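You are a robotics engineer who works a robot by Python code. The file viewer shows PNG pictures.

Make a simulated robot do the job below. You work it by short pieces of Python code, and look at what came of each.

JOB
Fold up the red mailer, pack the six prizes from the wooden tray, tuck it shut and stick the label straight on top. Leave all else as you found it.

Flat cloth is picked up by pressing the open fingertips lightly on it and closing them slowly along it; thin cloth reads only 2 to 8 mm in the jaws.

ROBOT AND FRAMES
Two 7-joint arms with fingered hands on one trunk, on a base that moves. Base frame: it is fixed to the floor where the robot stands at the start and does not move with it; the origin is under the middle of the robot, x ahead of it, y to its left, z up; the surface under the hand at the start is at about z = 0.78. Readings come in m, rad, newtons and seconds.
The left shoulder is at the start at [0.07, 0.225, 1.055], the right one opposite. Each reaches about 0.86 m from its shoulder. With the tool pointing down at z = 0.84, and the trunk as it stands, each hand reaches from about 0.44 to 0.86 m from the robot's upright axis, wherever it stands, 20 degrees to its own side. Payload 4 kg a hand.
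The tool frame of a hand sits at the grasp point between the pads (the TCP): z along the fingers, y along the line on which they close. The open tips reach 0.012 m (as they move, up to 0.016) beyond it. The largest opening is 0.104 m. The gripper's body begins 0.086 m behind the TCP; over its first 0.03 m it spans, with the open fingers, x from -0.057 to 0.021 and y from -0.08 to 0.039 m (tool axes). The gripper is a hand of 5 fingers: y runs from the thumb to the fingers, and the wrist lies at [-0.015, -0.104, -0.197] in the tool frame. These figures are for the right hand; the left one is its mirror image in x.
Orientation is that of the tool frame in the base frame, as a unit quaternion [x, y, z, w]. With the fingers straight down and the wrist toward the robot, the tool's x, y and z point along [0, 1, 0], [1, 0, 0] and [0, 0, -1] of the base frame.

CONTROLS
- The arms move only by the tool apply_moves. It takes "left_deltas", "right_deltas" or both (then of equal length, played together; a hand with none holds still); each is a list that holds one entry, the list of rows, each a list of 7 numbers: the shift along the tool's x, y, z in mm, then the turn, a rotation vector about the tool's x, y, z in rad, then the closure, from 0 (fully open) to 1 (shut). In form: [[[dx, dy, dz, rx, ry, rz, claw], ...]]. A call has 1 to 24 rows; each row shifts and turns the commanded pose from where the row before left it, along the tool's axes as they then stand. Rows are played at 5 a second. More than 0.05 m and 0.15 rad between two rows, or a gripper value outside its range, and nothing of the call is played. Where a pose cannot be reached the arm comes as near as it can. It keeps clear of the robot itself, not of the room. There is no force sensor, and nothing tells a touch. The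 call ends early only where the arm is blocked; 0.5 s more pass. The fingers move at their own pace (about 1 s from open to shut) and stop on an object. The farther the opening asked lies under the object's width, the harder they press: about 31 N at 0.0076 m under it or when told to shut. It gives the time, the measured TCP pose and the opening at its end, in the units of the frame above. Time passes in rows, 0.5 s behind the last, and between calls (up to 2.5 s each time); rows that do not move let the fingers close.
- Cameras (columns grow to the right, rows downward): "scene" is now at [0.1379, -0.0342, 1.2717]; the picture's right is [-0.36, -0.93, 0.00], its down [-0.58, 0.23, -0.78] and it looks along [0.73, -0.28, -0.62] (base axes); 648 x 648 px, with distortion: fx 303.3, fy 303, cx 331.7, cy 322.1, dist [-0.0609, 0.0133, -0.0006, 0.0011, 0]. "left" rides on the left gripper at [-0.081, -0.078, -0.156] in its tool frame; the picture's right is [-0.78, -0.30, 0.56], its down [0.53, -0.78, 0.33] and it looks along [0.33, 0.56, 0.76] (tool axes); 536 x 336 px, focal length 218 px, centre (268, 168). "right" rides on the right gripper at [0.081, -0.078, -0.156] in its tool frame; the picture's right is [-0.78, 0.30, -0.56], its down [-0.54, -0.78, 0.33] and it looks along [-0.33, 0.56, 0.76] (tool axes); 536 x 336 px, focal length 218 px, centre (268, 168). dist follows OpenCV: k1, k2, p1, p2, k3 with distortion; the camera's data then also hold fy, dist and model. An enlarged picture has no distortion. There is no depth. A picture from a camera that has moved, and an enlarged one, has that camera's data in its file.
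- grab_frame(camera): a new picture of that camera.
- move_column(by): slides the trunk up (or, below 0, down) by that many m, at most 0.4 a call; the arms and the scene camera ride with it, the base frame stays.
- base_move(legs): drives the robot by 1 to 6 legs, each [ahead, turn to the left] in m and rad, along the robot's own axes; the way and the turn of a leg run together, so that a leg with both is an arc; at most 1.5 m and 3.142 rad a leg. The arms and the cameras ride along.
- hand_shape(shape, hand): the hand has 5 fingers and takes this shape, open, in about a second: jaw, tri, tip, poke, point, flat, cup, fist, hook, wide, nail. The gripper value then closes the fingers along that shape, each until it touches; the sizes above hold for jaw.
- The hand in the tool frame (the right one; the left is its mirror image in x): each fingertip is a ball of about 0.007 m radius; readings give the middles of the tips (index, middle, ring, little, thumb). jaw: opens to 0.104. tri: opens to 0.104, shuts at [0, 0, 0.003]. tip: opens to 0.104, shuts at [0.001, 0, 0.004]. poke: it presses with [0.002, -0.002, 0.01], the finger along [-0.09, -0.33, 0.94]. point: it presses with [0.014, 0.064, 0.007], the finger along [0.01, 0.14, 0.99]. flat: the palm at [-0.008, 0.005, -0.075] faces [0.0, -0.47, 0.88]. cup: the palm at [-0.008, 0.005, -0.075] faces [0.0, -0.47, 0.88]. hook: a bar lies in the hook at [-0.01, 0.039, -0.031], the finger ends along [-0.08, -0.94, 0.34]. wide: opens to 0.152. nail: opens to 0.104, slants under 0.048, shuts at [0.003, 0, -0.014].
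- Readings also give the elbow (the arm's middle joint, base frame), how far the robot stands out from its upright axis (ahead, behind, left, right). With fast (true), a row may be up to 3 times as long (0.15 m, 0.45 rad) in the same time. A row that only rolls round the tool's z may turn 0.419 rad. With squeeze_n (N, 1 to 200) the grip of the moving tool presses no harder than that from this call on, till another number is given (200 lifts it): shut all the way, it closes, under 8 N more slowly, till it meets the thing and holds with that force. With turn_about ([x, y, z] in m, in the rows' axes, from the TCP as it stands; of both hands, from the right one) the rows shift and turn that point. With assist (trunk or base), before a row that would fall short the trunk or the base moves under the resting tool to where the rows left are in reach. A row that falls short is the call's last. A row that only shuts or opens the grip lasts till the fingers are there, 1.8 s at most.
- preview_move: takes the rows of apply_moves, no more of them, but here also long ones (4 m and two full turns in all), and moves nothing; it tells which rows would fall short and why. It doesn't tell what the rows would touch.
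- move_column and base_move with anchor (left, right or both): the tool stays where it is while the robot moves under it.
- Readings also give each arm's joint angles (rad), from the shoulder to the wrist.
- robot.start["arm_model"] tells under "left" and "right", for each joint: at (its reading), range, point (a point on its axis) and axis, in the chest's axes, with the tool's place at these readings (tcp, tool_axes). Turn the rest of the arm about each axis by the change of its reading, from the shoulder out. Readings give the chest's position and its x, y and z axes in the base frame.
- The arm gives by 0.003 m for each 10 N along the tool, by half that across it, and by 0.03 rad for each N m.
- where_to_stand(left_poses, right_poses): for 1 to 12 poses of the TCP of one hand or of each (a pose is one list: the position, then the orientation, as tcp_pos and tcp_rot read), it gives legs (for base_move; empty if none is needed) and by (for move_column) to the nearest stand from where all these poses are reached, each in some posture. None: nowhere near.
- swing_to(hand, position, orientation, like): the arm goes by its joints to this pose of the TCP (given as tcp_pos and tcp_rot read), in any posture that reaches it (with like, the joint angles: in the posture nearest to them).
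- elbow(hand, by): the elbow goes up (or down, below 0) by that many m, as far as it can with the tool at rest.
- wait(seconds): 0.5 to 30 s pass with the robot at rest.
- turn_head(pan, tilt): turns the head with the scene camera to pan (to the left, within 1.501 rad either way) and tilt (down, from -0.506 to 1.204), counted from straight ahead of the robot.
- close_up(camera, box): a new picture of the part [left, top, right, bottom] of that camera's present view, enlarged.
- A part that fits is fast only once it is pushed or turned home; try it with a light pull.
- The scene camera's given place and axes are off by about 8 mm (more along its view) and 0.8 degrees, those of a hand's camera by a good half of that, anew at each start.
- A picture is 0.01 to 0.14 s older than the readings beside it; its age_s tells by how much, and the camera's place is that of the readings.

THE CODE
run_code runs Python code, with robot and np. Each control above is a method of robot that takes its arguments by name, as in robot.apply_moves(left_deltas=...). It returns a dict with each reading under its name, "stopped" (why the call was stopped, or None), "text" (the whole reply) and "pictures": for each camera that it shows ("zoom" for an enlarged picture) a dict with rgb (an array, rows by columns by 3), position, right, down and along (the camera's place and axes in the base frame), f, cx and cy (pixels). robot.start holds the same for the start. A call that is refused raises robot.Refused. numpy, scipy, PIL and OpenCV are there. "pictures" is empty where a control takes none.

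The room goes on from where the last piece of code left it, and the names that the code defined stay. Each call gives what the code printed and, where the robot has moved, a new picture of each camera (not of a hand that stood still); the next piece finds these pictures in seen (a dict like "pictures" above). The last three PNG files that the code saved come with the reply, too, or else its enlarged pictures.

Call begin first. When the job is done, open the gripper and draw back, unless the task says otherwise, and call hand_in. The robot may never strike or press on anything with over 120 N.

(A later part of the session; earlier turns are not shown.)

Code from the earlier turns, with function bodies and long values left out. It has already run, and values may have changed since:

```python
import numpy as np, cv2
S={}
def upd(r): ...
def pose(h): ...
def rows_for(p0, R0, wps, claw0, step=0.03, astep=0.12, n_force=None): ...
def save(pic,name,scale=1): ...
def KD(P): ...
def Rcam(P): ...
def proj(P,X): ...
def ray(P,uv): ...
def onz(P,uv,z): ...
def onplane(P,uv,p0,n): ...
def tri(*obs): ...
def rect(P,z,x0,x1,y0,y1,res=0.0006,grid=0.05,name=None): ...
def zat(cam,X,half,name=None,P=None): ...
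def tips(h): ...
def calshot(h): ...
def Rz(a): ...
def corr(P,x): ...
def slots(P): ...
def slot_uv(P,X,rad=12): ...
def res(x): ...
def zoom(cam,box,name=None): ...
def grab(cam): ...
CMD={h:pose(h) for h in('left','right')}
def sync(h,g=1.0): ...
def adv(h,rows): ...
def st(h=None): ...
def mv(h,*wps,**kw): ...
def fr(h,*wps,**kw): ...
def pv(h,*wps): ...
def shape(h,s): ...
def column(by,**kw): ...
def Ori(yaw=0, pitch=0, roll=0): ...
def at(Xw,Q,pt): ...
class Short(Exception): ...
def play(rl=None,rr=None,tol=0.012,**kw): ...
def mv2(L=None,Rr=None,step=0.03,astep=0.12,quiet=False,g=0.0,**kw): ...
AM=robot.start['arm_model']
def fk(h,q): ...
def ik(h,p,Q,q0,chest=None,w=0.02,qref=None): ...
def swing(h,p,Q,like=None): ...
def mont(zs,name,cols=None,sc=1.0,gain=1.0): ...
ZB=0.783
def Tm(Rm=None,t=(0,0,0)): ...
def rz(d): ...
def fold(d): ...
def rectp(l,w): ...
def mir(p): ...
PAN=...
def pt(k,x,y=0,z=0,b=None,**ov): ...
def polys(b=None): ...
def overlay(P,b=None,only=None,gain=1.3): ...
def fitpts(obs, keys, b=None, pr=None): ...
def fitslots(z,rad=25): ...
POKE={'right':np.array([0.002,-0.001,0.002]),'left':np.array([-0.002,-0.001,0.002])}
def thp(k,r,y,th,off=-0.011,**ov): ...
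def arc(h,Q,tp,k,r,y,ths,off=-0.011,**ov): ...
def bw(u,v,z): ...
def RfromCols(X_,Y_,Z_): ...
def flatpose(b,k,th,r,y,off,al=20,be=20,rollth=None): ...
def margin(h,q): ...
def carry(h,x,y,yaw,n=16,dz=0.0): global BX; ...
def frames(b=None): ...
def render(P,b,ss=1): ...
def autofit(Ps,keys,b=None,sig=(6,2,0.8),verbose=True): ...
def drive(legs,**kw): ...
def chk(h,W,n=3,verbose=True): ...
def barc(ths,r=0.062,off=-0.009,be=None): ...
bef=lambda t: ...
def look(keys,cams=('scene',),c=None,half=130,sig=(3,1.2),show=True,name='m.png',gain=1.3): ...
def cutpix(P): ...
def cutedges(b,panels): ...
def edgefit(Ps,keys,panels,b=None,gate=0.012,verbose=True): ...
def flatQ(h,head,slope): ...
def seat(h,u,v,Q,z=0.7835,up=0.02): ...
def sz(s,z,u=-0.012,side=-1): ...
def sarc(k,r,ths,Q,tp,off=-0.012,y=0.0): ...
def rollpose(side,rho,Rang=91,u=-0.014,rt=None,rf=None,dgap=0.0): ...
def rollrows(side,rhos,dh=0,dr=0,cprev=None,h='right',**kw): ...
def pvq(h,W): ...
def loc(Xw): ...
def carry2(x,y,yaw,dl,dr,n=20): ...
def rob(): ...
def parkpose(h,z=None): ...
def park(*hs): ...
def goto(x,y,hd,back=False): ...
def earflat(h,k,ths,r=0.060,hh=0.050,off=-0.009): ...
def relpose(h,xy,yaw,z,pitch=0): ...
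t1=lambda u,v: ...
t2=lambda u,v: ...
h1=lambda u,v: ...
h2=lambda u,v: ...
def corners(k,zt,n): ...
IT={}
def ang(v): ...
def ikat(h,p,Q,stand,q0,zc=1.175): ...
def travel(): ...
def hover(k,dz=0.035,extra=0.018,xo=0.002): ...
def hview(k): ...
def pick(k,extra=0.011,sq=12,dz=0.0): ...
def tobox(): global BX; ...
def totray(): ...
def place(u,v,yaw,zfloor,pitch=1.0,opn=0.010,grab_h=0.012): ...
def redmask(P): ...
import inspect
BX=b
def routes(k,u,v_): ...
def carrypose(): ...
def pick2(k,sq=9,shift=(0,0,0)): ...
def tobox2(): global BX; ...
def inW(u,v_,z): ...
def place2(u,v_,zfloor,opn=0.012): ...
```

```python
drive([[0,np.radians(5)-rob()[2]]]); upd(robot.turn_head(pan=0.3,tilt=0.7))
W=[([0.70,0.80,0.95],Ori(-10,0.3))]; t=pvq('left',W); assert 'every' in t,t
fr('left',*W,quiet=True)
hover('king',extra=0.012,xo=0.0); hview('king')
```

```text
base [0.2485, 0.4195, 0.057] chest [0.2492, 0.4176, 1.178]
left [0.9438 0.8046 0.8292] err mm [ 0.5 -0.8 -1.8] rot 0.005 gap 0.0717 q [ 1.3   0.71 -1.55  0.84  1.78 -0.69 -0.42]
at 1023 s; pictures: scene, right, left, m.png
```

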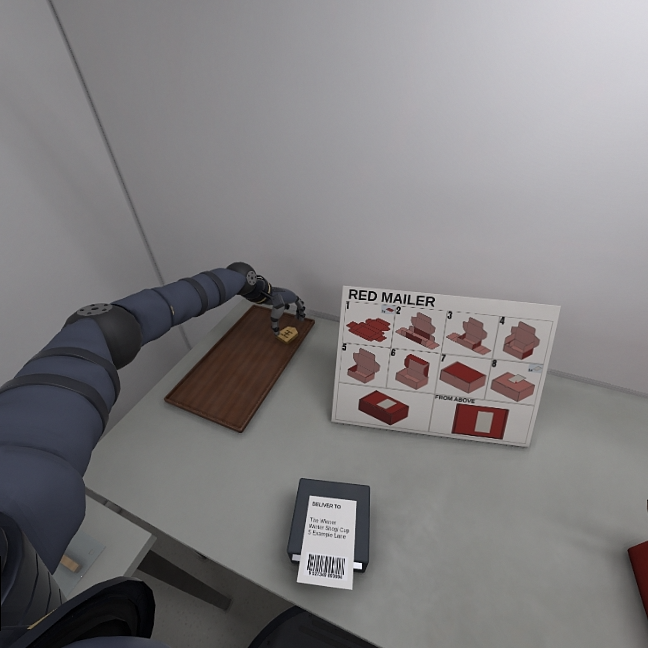

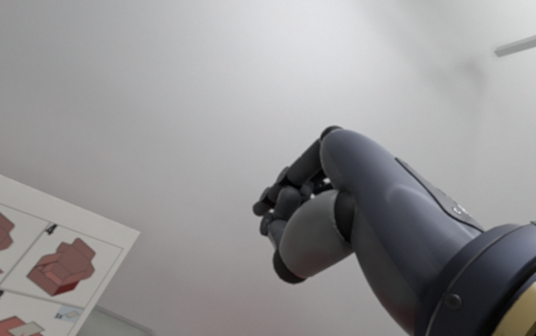

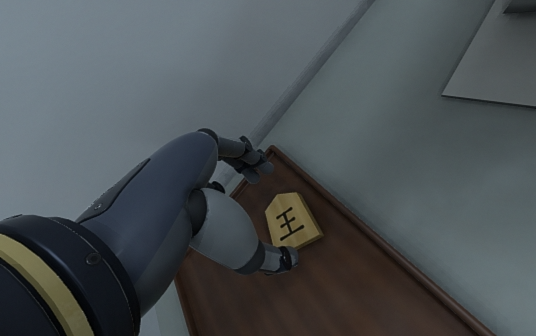

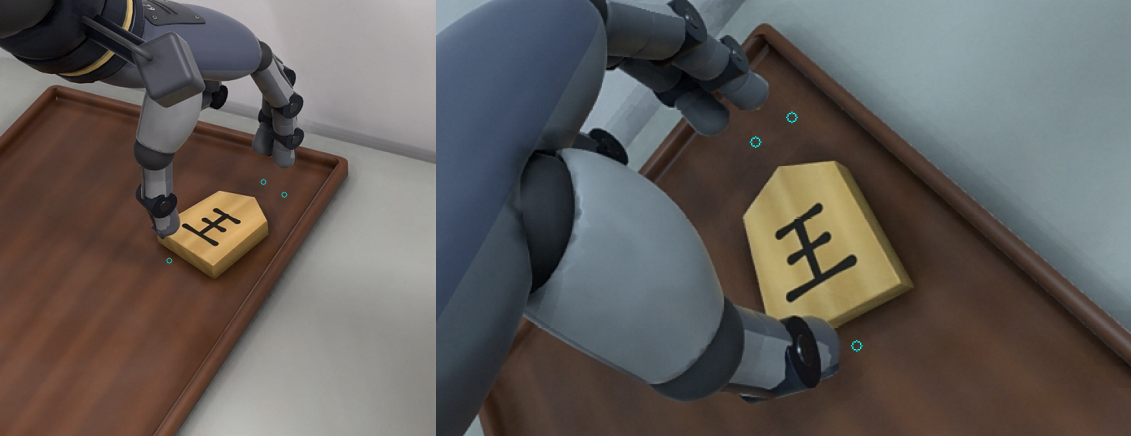

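```python
pick2('king',sq=8,shift=(0.0015,-0.002,0))
```

```text
left [0.9438 0.8065 0.7965] err mm [ 1.9 -1.   0.5] rot 0.004 gap 0.0718 q [ 1.23  0.66 -1.51  0.74  1.81 -0.67 -0.5 ]
[[0.9806 0.7835 0.7923]
 [0.9866 0.8005 0.7929]
 [0.9046 0.8215 0.7932]]
left [0.9437 0.8061 0.7964] err mm [ 1.8 -1.4  0.4] rot 0.003 gap 0.0482 q [ 1.23  0.66 -1.51  0.74  1.81 -0.67 -0.5 ]
left [0.9423 0.8067 0.8254] err mm [ 0.4 -0.8 -0.6] rot 0.002 gap 0.0478 q [ 1.3   0.71 -1.56  0.83  1.79 -0.69 -0.43]
[[-0.0094, 0.0273, 0.0039], [0.0093, 0.0291, 0.0045], [0.0252, -0.0039, -0.066], [0.037, -0.0056, -0.0709], [-0.0002, -0.0363, 0.0031]]
at 1032 s; pictures: scene, left, m.png
```

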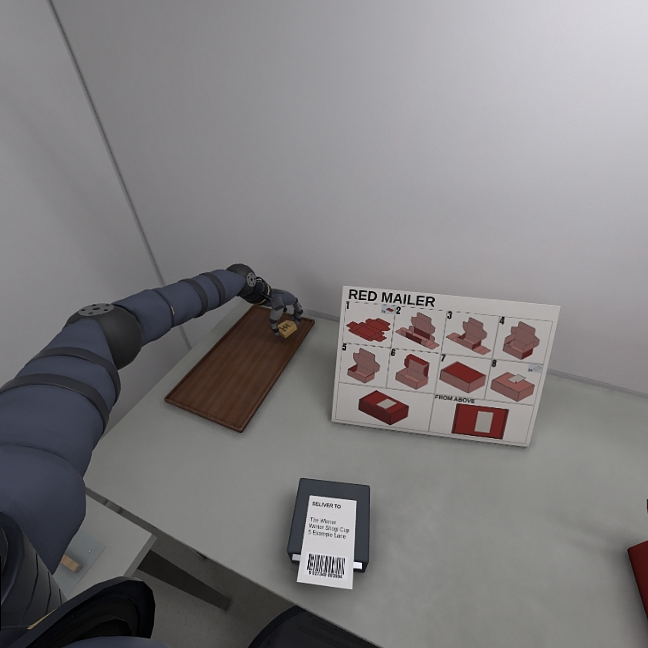

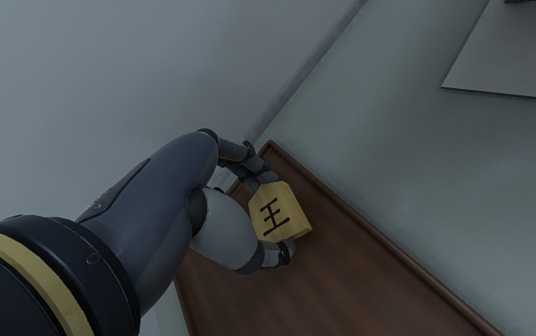

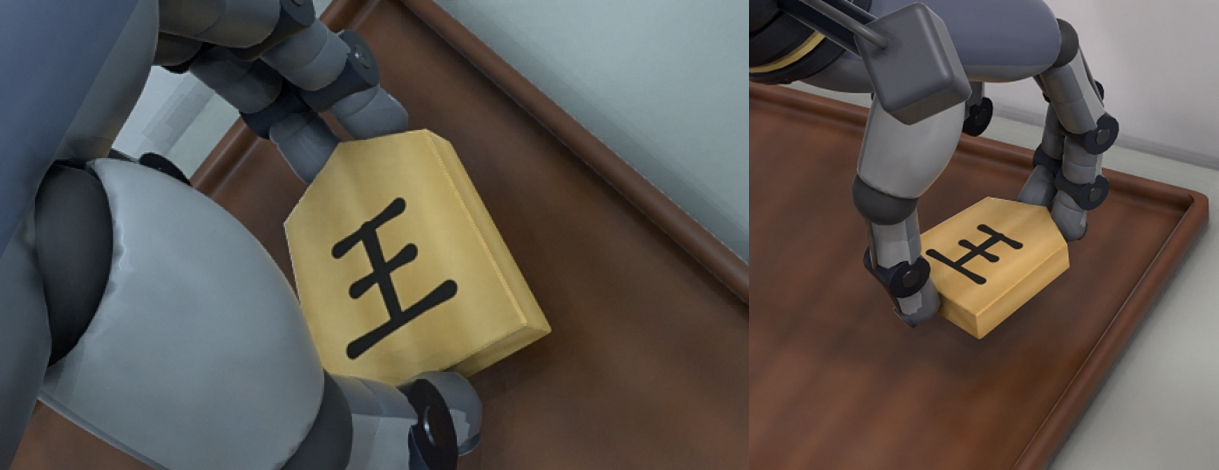

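```python
tobox2(); assert S['left_finger_gap']>0.043
z=place2(-0.006,0.040,ZB+0.0165)
```

```text
base [0.2534, 0.4157, -0.865] chest [0.2497, 0.4178, 1.1753]
{'x': 0.5898, 'y': -0.0864, 'yaw': -1.5} cost 141
left [0.65   0.2421 0.9489] err mm [0.  0.2 0. ] rot 0.0 gap 0.0475 q [ 1.55  1.3  -1.66  2.29  1.61 -0.85 -0.19]
left [ 0.5831 -0.0473  0.8258] err mm [-1.7 -1.1 -1.2] rot 0.004 gap 0.0477 q [ 1.33  0.32 -1.7   1.49  0.95 -0.79  0.68]
left [ 0.5843 -0.0458  0.8112] err mm [-0.5  0.4 -0.8] rot 0.005 gap 0.0476 q [ 1.3   0.31 -1.71  1.46  0.93 -0.77  0.67]
at 1055 s; pictures: scene, right, left, m.png
```

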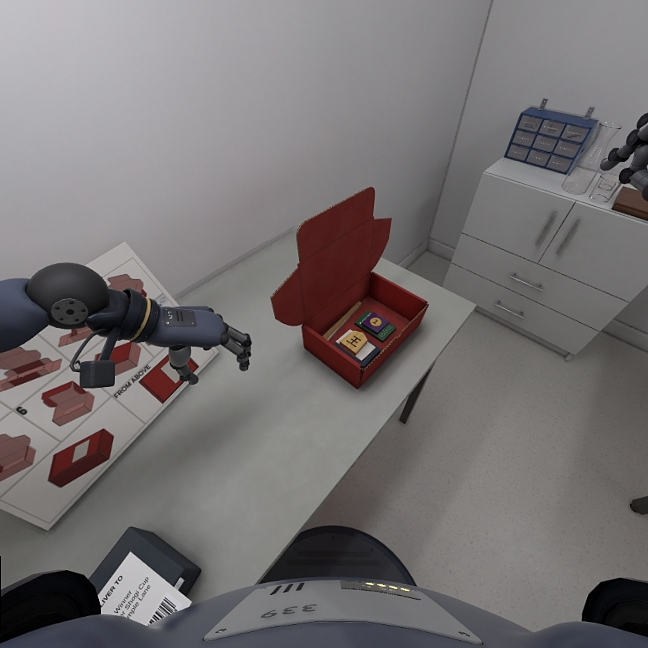

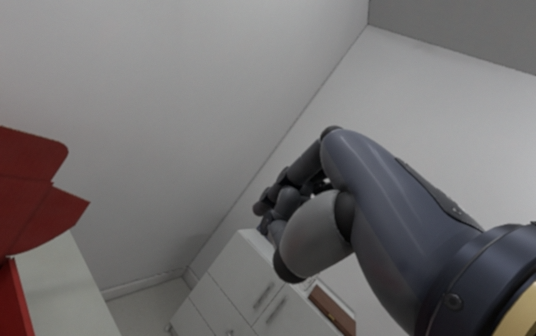

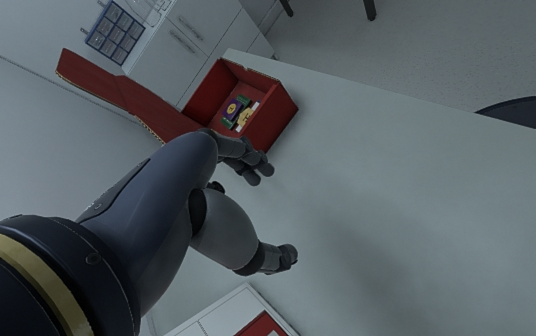

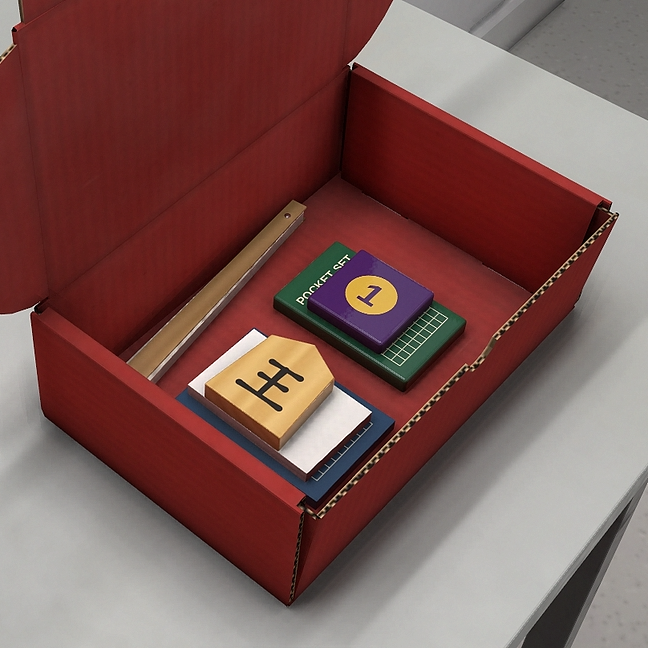

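```python
drive([[0,np.radians(0)-rob()[2]]]); drive([[-0.16,0]])
upd(robot.turn_head(pan=0.0,tilt=0.55))
print(rob(),pose('left')[0],pose('right')[0])
z1=zat('scene',[0.815,0.36,0.90],62); save(np.clip(np.array(z1['rgb'])*1.3,0,255),'m.png',scale=1.5)
```

```text
base [0.2533, 0.4171, 0.007] chest [0.2494, 0.4172, 1.175]
base [0.0864, 0.4139, 0.011] chest [0.0896, 0.4156, 1.1749]
(np.float64(0.0883), np.float64(0.4159), np.float64(0.009099748822146573)) [0.4822 0.6117 0.9511] [0.593  0.0993 1.2381]
at 1061 s; pictures: scene, right, left, m.png
```

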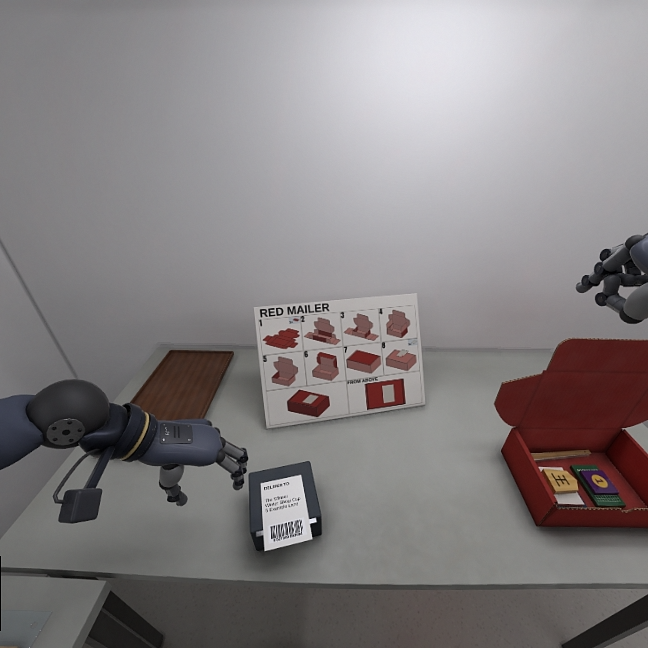

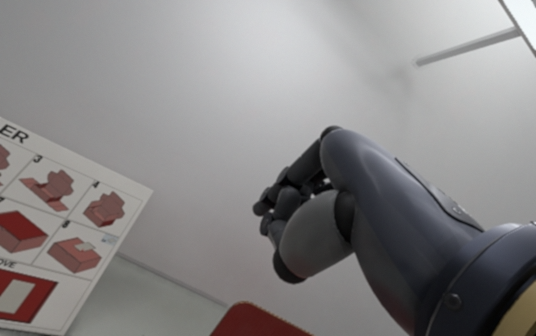

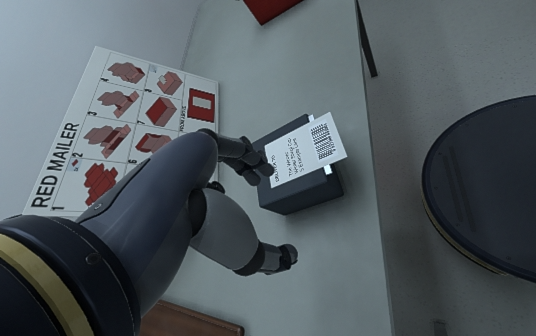

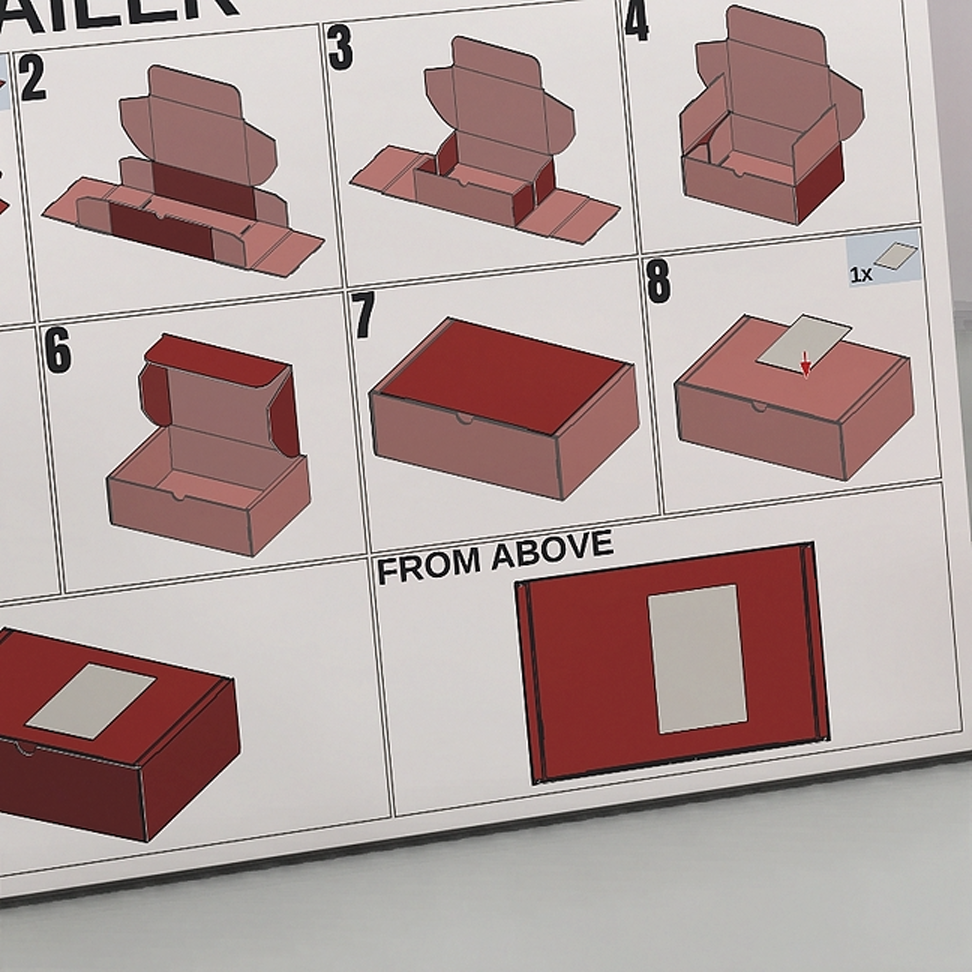

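```python
goto(0.11,-0.085,0)
upd(robot.turn_head(pan=0.0,tilt=0.68)); st()
b,Ps=look(['x','y','yaw','F','B'],('scene',),c=pt('base',0.02,0.0,0.13),half=150,sig=(3,1.5,),show=True); BX=b
for k in ('lid','WL','WR','T','L','Lr','Li'): print(k,np.round(PAN[k][1][:3,3],4),np.round(PAN[k][2],3).tolist())
print(AM['left']['range'])
```

```text
[[0.0, -1.54], [0.5, 0.0], [0.0, 1.53]]
base [0.0998, -0.0882, -0.034] chest [0.1006, -0.0876, 1.1763]
left [0.5025 0.092  0.9501] err mm [ 0.1  0.  -0.1] rot 0.0 gap 0.0648 q [ 1.54  1.31 -1.65  2.28  1.62 -0.85 -0.21]
right [ 0.5922 -0.4261  1.2382] err mm [-0.4 -0.2  0.1] rot 0.0 gap 0.0 q [ 1.26  1.63 -0.82  2.4   0.7  -0.81  1.11]
{'x': 0.5885, 'y': -0.088, 'yaw': -1.4, 'F': 83.1, 'B': 88.6} cost 245
lid [0.0812 0.     0.    ] [[0.0, -0.115], [0.159, -0.115], [0.159, 0.115], [0.0, 0.115]]
WL [0.    0.115 0.   ] [[0.0, -0.002], [0.022, -0.008], [0.045, -0.028], [0.072, -0.068], [0.072, -0.128], [0.0, -0.152]]
WR [ 0.    -0.115  0.   ] [[0.0, 0.002], [0.022, 0.008], [0.045, 0.028], [0.072, 0.068], [0.072, 0.128], [0.0, 0.152]]
T [0.159 0.    0.   ] [[0.0, -0.11], [0.058, -0.11], [0.071, -0.104], [0.076, -0.092], [0.076, 0.092], [0.071, 0.104], [0.058, 0.11], [0.0, 0.11]]
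L [0.     0.1245 0.    ] [[0.0, -0.083], [0.082, -0.083], [0.082, 0.083], [0.0, 0.083]]
Lr [0.082 0.    0.   ] [[0.0, -0.079], [0.008, -0.079], [0.008, 0.079], [0.0, 0.079]]
Li [0.008 0.    0.   ] [[0.0, -0.079], [0.078, -0.076], [0.078, 0.076], [0.0, 0.079]]
[[-1.15192, 2.96706], [-0.40143, 2.56563], [-2.56563, 2.56563], [0.03491, 2.51327], [-2.86234, 2.86234], [-2.00713, 2.00713], [-3.00197, 3.00197]]
at 1072 s; pictures: scene, right, left, m.png
```

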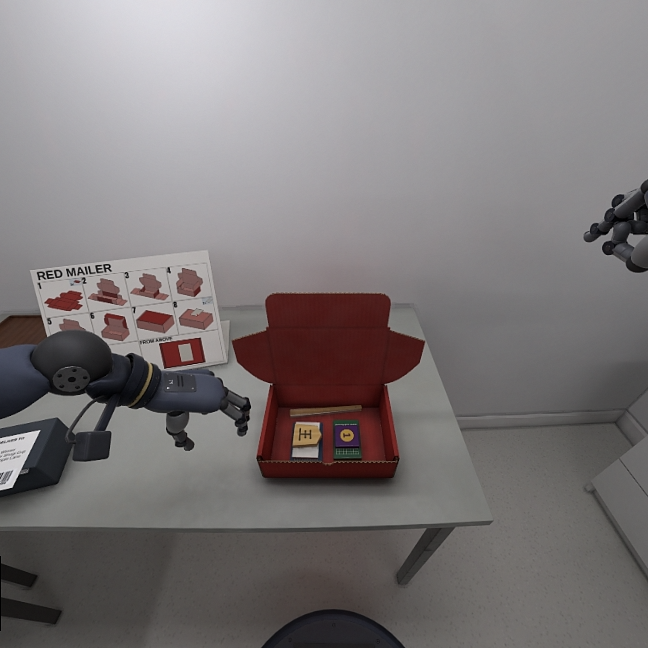

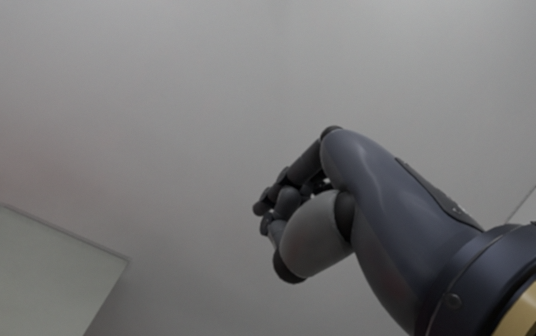

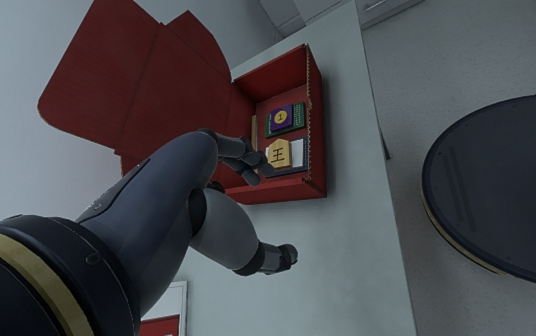

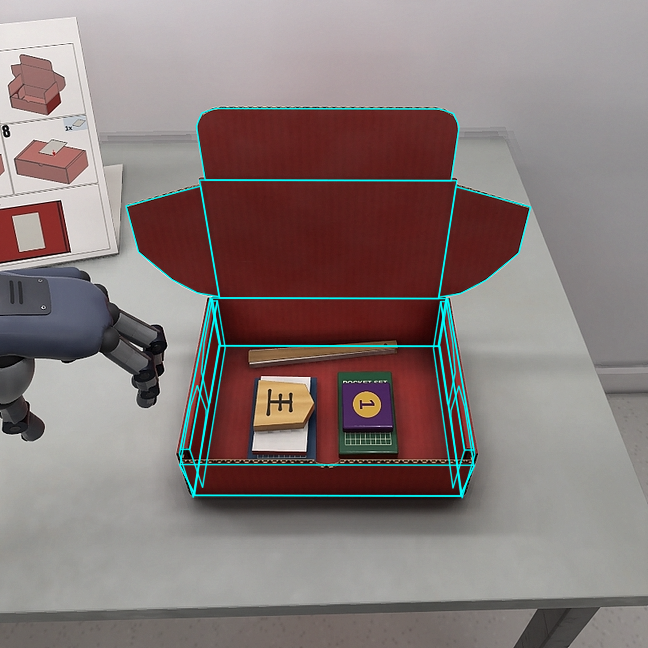

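```python
BX['F']=87.0
SP_POKE=np.array([(0.004,0.008,-0.02,0.009),(0.007,0.025,-0.042,0.011),(0.008,0.028,-0.06,0.013),(0.008,0.015,-0.085,0.016),(-0.012,0.03,-0.05,0.011),(-0.03,0.028,-0.052,0.011),(-0.047,0.02,-0.06,0.011),(0.003,-0.006,-0.043,0.008),(0.003,-0.035,-0.05,0.012),(0,-0.035,-0.085,0.022),(-0.02,0,-0.10,0.03),(-0.04,0,-0.10,0.02),(-0.02,-0.04,-0.13,0.04),(-0.015,-0.104,-0.197,0.045),(0.081,-0.078,-0.156,0.028)])
def sph(h,p,Q,SP=SP_POKE):
    X=SP[:,:3].copy()
    if h=='left': X[:,0]*=-1
    return Q.apply(X)+p,SP[:,3]
def dpoly(xy,poly):
    return max(0.0,-cv2.pointPolygonTest((np.array(poly)*1000).astype(np.float32),(float(xy[0]*1000),float(xy[1]*1000)),True)/1000)
def clear(h,p,Q,SP=SP_POKE,panels=('F','B','L','R','Lr','Rr','Li','Ri','lid','WL','WR','T'),**ov):
    b=dict(BX); b.update(ov); F=frames(b); X,r=sph(h,p,Q,SP); best=(1,None,None)
    for k in panels:
        Y=(np.linalg.inv(F[k])@np.c_[X,np.ones(len(X))].T).T
        for i,(y,ri) in enumerate(zip(Y,r)):
            d=np.hypot(dpoly(y[:2],PAN[k][2]),y[2]+0.0015)-0.0015-ri
            if d<best[0]: best=(round(d,4),k,i)
    return best
def handgap(pl,Ql,pr,Qr,SL=SP_POKE,SR=SP_POKE):
    A,ra=sph('left',pl,Ql,SL); B,rb=sph('right',pr,Qr,SR)
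    return round(float((np.linalg.norm(A[:,None]-B[None],axis=2)-ra[:,None]-rb[None]).min()),3)
def lam(th,r=0.058,h=0.078,f=0.7): return f*32*(h/0.08)*(0.06/r)*max(0,np.cos(np.radians(th)))*min(max(th,0)/38,1)
def wingpose(hd,th,r=0.058,h=0.078,off=-0.011):
    k,sg=('WL',1) if hd=='left' else ('WR',-1)
    yaw=np.interp(th,[0,50,90,135],[-20,-10,10,35]); Q=Ori(BX['yaw']+sg*yaw,5,-sg*50)
    ov={k:th,'lid':lam(th,r,h)}
    return at(pt(k,r,-sg*h,off,**ov),Q,POKE[hd]),Q,ov
QH=Ori(BX['yaw']+25,12); pH=at(bw(-0.02,0.001,0.7835),QH,POKE['right'])
for th in (0,20,40,60,80,100,120,135):
    p,Q,ov=wingpose('left',th); print(th,loc(p+Q.apply(POKE['left']))[0].round(3),clear('left',p,Q,**ov),clear('right',pH+[0,0,0.007],QH,**ov),handgap(p,Q,pH,QH))
p0,Q0,_=wingpose('left',0)
pre=[(bw(-0.02,0.26,0.99),Ori(-30,5,-25)),(p0+[0.012,0.06,0.02],Q0),(p0+[0.012,0,0],Q0)]
WA=[wingpose('left',th)[:2] for th in range(0,136,15)]
print(pvq('left',pre+WA))
preR=[(at(bw(-0.07,-0.10,1.05),Ori(15,20),POKE['right']),Ori(15,20)),(pH+[0,0,0.12],QH),(pH+[0,0,0.04],QH)]
print(pvq('right',preR+[(pH,QH)]))
print(loc(onz(Ps[0],np.array([[316,458],[339,458],[316,420]]),0.793)))
save(np.zeros((8,8,3)),'m.png')
```

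```text
0 [0.096 0.173 0.159] (np.float64(0.0111), 'WL', 0) (np.float64(-0.0015), 'F', 9) 0.213
20 [0.061 0.173 0.156] (np.float64(0.0167), 'WL', 0) (np.float64(-0.0015), 'F', 9) 0.196
40 [0.034 0.167 0.148] (np.float64(0.0191), 'WL', 0) (np.float64(-0.0015), 'F', 9) 0.178
60 [0.026 0.154 0.15 ] (np.float64(0.0177), 'WL', 0) (np.float64(-0.0015), 'F', 9) 0.165
80 [0.025 0.136 0.157] (np.float64(0.0161), 'WL', 0) (np.float64(-0.0015), 'F', 9) 0.153
100 [0.026 0.116 0.161] (np.float64(0.0153), 'WL', 0) (np.float64(-0.0015), 'F', 9) 0.139
120 [0.03  0.096 0.161] (np.float64(0.0143), 'WL', 0) (np.float64(-0.0015), 'F', 9) 0.122
135 [0.037 0.082 0.16 ] (np.float64(0.0133), 'WL', 0) (np.float64(-0.0015), 'F', 9) 0.104
every row is in reach
right hand would fall short: row 1, 2, 3, 4, 5 (row 1: joint 4 at its end (1 is at the shoulder); short by 0.079 m and 0.14 rad; another pos
[[-0.05151138  0.01103795  0.01      ]
 [-0.05145938 -0.01091427  0.01      ]
 [-0.01308854  0.01201734  0.01      ]]
at 1072 s; pictures: scene, m.png
```

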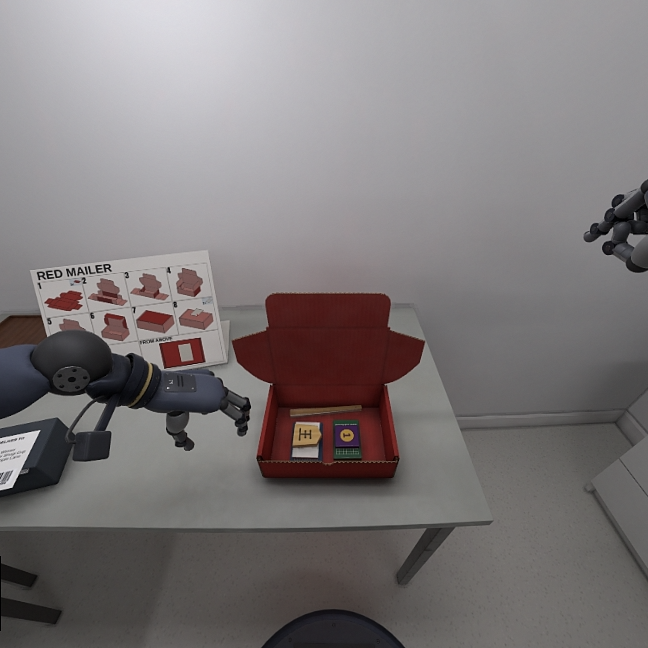

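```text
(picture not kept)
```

```python
QH=Ori(BX['yaw']+12,7); pH=at(bw(0.0,0.0,0.7835),QH,POKE['right'])
print(clear('right',pH+[0,0,0.007],QH,lid=25))
preR=[([0.60,-0.45,1.02],Ori(25,35)),([0.55,-0.28,0.95],Ori(25,12)),(pH+[-0.01,0,0.14],QH),(pH+[0,0,0.04],QH)]
t=pvq('right',preR+[(pH,QH)]); print(t); assert 'every' in t
shape('left','poke')
pre[0]=(pre[0][0],pre[0][1],1.0)
fr('left',*pre[:2]); fr('right',*preR)
z=zat('scene',bw(0.0,0.03,0.86),130); save(np.clip(np.array(z['rgb'])*1.4,0,255),'m.png')
```

```text
(np.float64(0.0216), 'F', 9)
every row is in reach
left [0.7045 0.145  0.9614] err mm [ 1.3  0.2 -0.3] rot 0.008 gap 0.0 q [ 1.28  1.05 -1.46  1.32  2.55 -0.84 -0.34]
right [ 0.5901 -0.09    0.8246] err mm [ 0.5 -0.2 -1. ] rot 0.005 gap 0.0 q [ 0.65  0.32 -1.13  1.95  0.1  -1.47  1.  ]
at 1084 s; pictures: scene, right, left, m.png
```

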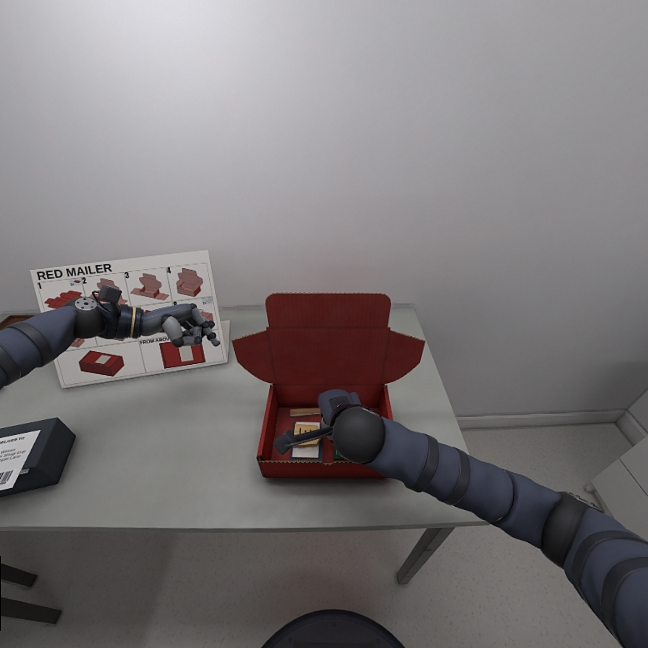

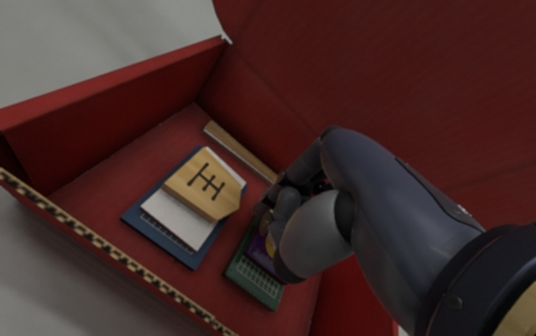

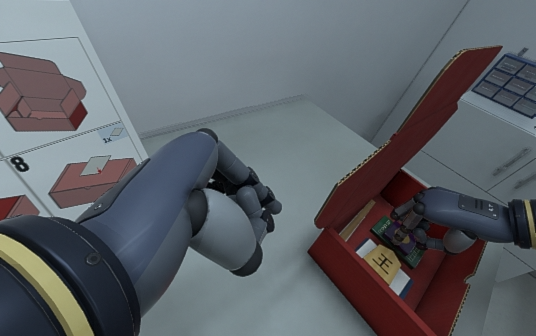

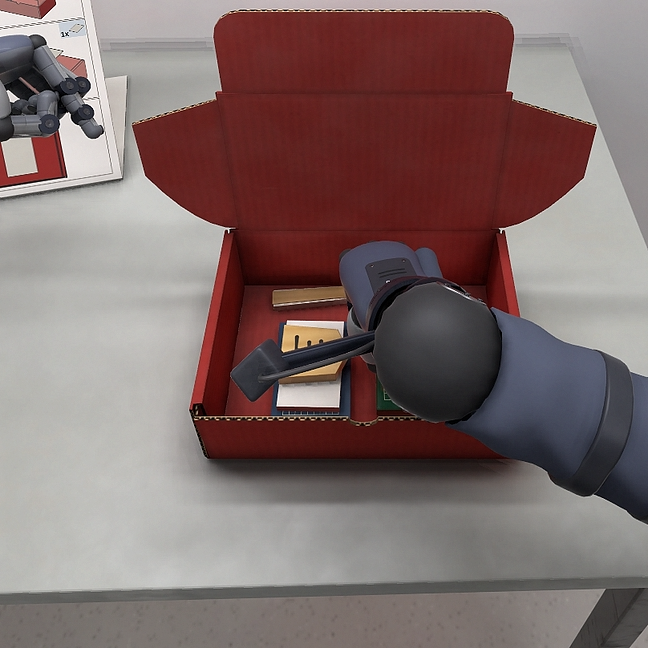

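```python
mv('right',(pH+[0,0,0.012],QH),step=0.01,quiet=True)
mv('right',(pH+[0,0,0.002],QH),(None,None,None,2),step=0.004); print(loc(tips('right'))[0].round(4))
fr('left',pre[2],quiet=True)
mv('left',*[wingpose('left',th)[:2]+(None,1) for th in range(0,41,5)])
za=zat('scene',bw(0.03,0.08,0.92),110)
mv('left',*[wingpose('left',th)[:2]+(None,1) for th in range(45,71,5)]); print(loc(tips('left'))[0].round(4))
zb=zat('scene',bw(0.03,0.08,0.92),110); mont([za,zb],'m.png',gain=1.5)
```

```text
right [ 0.5896 -0.0883  0.7934] err mm [0.  1.5 5.8] rot 0.005 gap 0.0 q [ 0.62  0.32 -1.17  1.88  0.05 -1.39  1.03]
[0.0004 0.0021 0.0073]
left [0.6279 0.0799 0.9322] err mm [-0.8 -0.2  1. ] rot 0.006 gap 0.0 q [ 1.19  1.22 -1.53  1.83  2.29 -0.36 -0.02]
left [0.6172 0.0607 0.9359] err mm [-0.5  1.4 -0.1] rot 0.006 gap 0.0 q [ 1.94  1.1  -2.49  2.05  2.3   0.18  0.25]
[0.0252 0.1449 0.1527]
at 1092 s; pictures: scene, right, left, m.png
```

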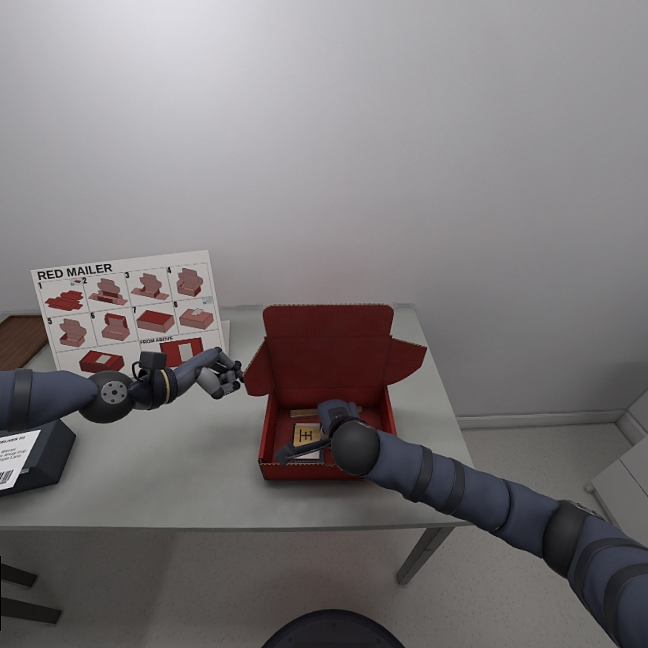

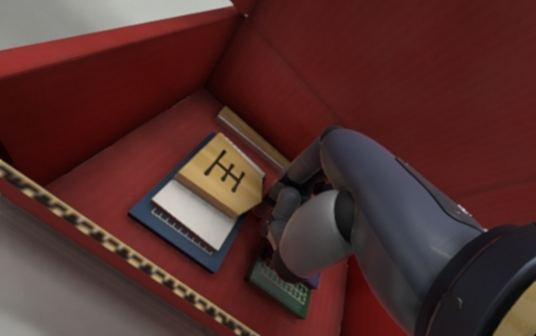

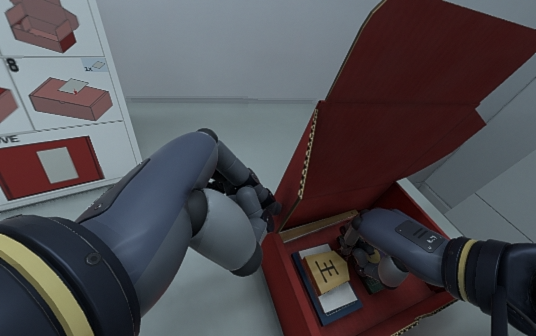

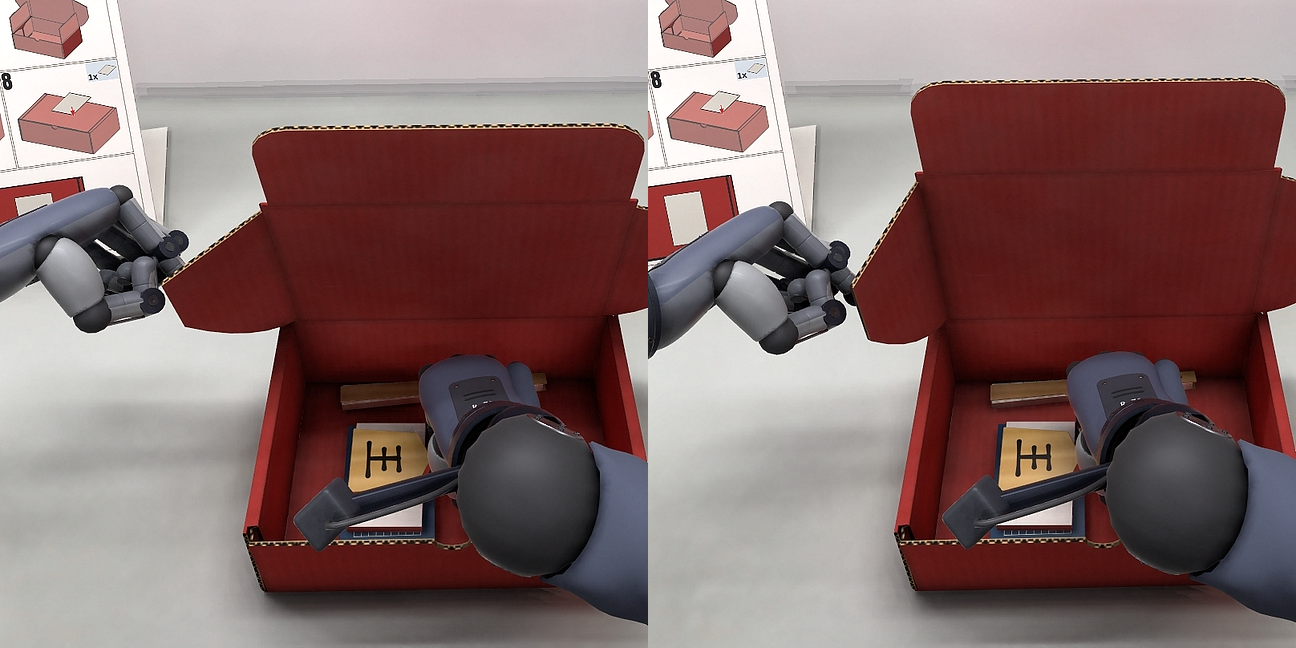

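```python
W=[wingpose('left',th)[:2]+(None,1) for th in list(range(75,121,5))+[122]]
Wb=[wingpose('left',th)[:2]+(None,1) for th in range(115,64,-7)]
t=pvq('left',W+Wb); print(t,S['left_elbow']); assert 'every' in t
mv('left',*W,(None,None,None,2)); print(loc(tips('left'))[0].round(4))
za=zat('scene',bw(0.03,0.08,0.92),110)
mv('left',*Wb,(None,None,None,2))
zb=zat('scene',bw(0.03,0.08,0.92),110)
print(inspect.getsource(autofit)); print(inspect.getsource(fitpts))
mont([za,zb],'m.png',gain=1.5)
```

```text
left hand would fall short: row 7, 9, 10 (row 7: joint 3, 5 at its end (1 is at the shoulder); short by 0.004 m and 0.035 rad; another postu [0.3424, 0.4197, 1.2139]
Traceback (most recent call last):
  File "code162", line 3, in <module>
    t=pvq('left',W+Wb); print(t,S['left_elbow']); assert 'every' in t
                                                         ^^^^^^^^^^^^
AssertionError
at 1092 s; pictures: scene
```

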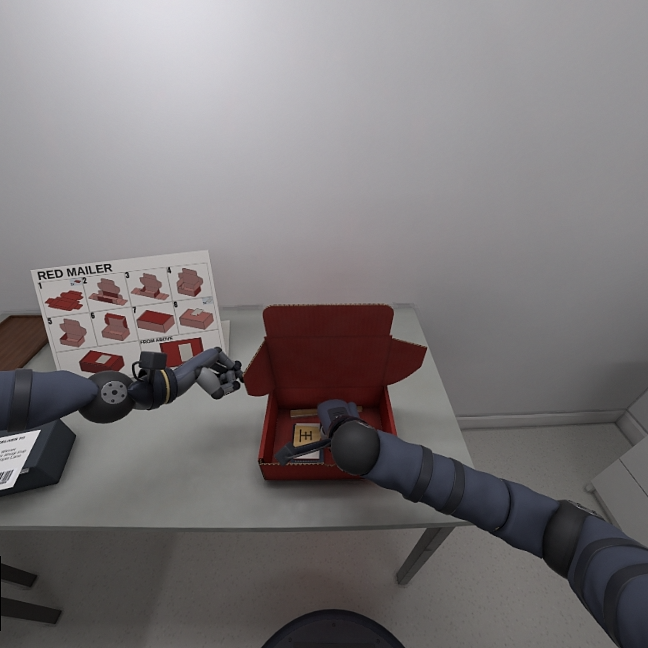

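```python
def wp2(hd,th,end,start=(0,5,50),r=0.058,h=0.078,off=-0.011,t0=70):
    k,sg=('WL',1) if hd=='left' else ('WR',-1)
    s=np.clip((th-t0)/(130-t0),0,1); e=np.array(start)*(1-s)+np.array(end)*s
    Q=Ori(BX['yaw']+sg*e[0],e[1],-sg*e[2]); ov={k:th,'lid':lam(th,r,h)}
    return at(pt(k,r,-sg*h,off,**ov),Q,POKE[hd]),Q,ov
for end in ((0,5,50),(10,5,50),(0,25,50),(10,15,55),(-10,35,55),(15,0,60),(20,5,45)):
    W=[wp2('left',th,end)[:2]+(None,1) for th in range(75,136,5)]
    print(end,[clear('left',*wp2('left',th,end)[:2],**wp2('left',th,end)[2])[::2] for th in (120,135)],pvq('left',W)[:90])
```

```text
(0, 5, 50) [(np.float64(0.0089), 0), (np.float64(0.0028), 1)] every row is in reach
(10, 5, 50) [(np.float64(0.0109), 0), (np.float64(0.0077), 0)] every row is in reach
(0, 25, 50) [(np.float64(0.0114), 0), (np.float64(0.0092), 0)] every row is in reach
(10, 15, 55) [(np.float64(0.0127), 0), (np.float64(0.0102), 0)] every row is in reach
(-10, 35, 55) [(np.float64(0.0119), 0), (np.float64(0.0096), 0)] every row is in reach
(15, 0, 60) [(np.float64(0.0134), 0), (np.float64(0.0104), 0)] every row is in reach
(20, 5, 45) [(np.float64(0.0115), 0), (np.float64(0.009), 0)] left hand would fall short: row 7, 9, 11, 13 (row 7: joint 3, 5 at its end (1 is at the sh
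at 1092 s; pictures: scene
```

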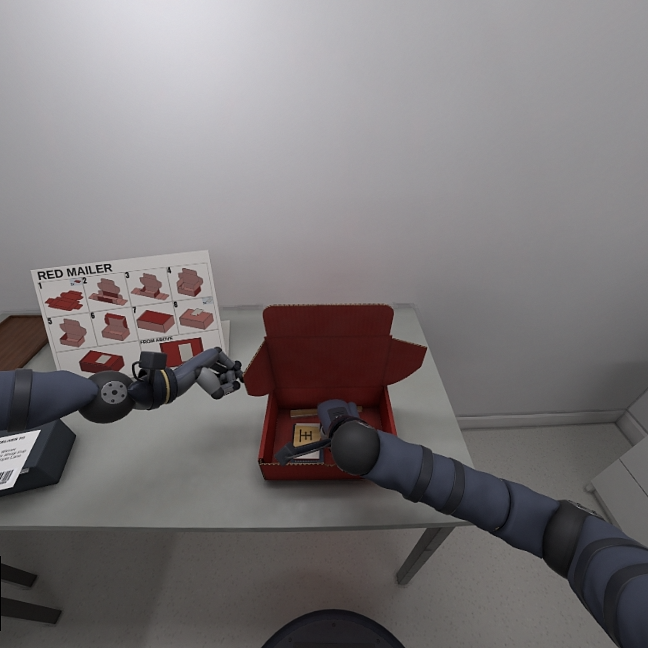

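```python
END=(0,25,50)
def wrow(hd,ths): return [wp2(hd,th,END)[:2]+(None,1) for th in ths]
W=wrow('left',list(range(75,121,5))+[122]); Wb=wrow('left',range(115,64,-7))
t=pvq('left',W+Wb); print(t); assert 'every' in t
mv('left',*W,(None,None,None,2)); print(loc(tips('left'))[0].round(4))
za=zat('scene',bw(0.03,0.08,0.92),110)
mv('left',*Wb,(None,None,None,2))
zb=zat('scene',bw(0.03,0.08,0.92),110)
mont([za,zb],'m.png',gain=1.5)
```

```text
every row is in reach
left [0.622  0.0077 0.9447] err mm [-0.4  0.1  1. ] rot 0.003 gap 0.0 q [ 1.63  1.05 -2.23  2.11  2.34  0.5  -0.09]
[0.0288 0.0929 0.1618]
left [0.6176 0.0628 0.9339] err mm [-0.6  0.  -0.9] rot 0.005 gap 0.0 q [ 1.85  1.16 -2.36  2.05  2.57  0.12 -0.06]
at 1097 s; pictures: scene, m.png
```

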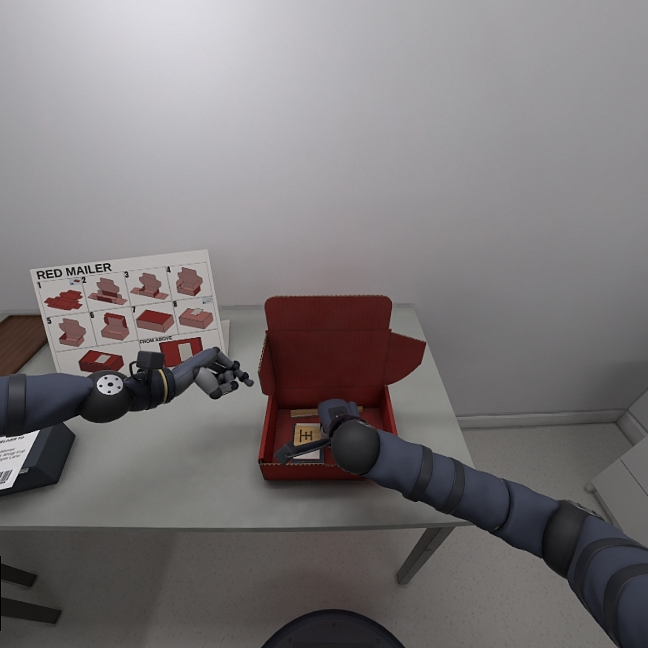

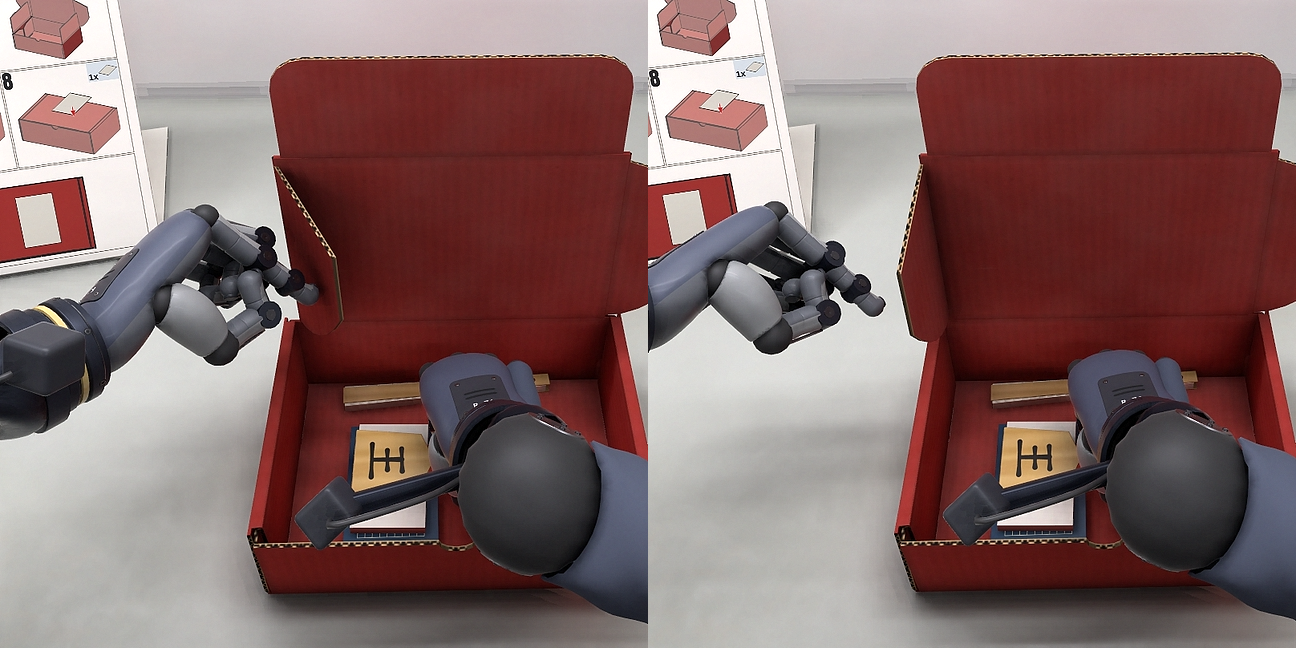

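```python
def wfit(P,tipTop,tipBot,c1,c2,k='WL'):
    sg=1 if k=='WL' else -1; b=dict(BX); b[k]=90
    obs=[(P,tipTop,k,0.072,-sg*0.128,-0.0015),(P,tipBot,k,0.072,-sg*0.068,-0.0015),(P,c1,'lid',0.159,0.115,-0.0015),(P,c2,'lid',0.159,-0.115,-0.0015)]
    return fitpts(obs,[k,'lid','y'],b)
wfit(za,[334,257],[341,321],[273,157],[631,153]); wfit(zb,[899-648,274],[911-648,336],[920-648,155],[1280-648,152])
b=dict(BX); b['WL']=84; b=autofit([zb],['x','y','yaw','lid'],b,sig=(2,1))
save(overlay(zb,b,gain=1.4),'m.png')
```

```text
{'WL': np.float64(126.9), 'lid': np.float64(3.3), 'y': np.float64(-0.0891)} res mm [1.1 1.7 1.4 1.8]
{'WL': np.float64(86.5), 'lid': np.float64(3.9), 'y': np.float64(-0.0893)} res mm [0.9 1.6 0.9 1.5]
{'x': 0.5792, 'y': -0.0901, 'yaw': -0.8, 'lid': 0.0} cost 813
at 1097 s; pictures: m.png
```

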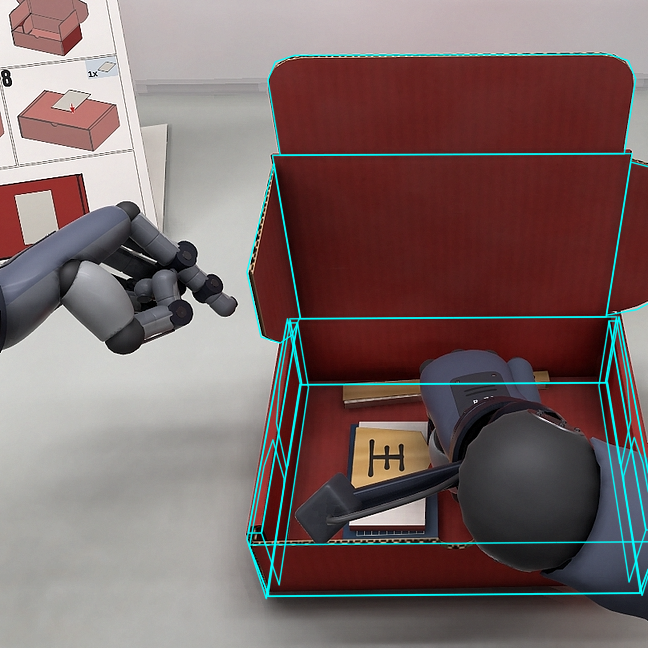

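```python
BX['WL']=86
b,Ps=look(['x','y','yaw','lid','WL'],('scene',),c=pt('base',0.02,0.0,0.13),half=150,sig=(3,1.5,),show=True); 
BX.update({k:b[k] for k in('x','y','yaw')})
wfit(za,[334,257],[341,321],[273,157],[631,153]); wfit(zb,[899-648,274],[911-648,336],[920-648,155],[1280-648,152])
st(); print(loc(tips('right'))[0], S['chest position'],S['chest axes'])
```

```text
{'x': 0.5807, 'y': -0.09, 'yaw': -0.4, 'lid': 0.9, 'WL': 85.3} cost 219
{'WL': np.float64(127.0), 'lid': np.float64(0.3), 'y': np.float64(-0.0903)} res mm [0.3 0.7 0.6 0.2]
{'WL': np.float64(86.2), 'lid': np.float64(0.7), 'y': np.float64(-0.0909)} res mm [0.7 1.2 0.5 0.5]
left [0.6176 0.0628 0.9339] err mm [-0.6  0.  -0.9] rot 0.005 gap 0.0 q [ 1.85  1.16 -2.36  2.05  2.57  0.12 -0.06]
right [ 0.5913 -0.0876  0.7929] err mm [1.7 2.2 5.3] rot 0.007 gap 0.0 q [ 0.62  0.33 -1.16  1.88  0.05 -1.39  1.03]
[0.00233326 0.00507548 0.00900835] [0.1006, -0.0887, 1.1735] [[0.9995, -0.0308, 0.0002], [0.0308, 0.9995, 0.0001], [-0.0002, -0.0001, 1.0]]
at 1097 s; pictures: m.png
```

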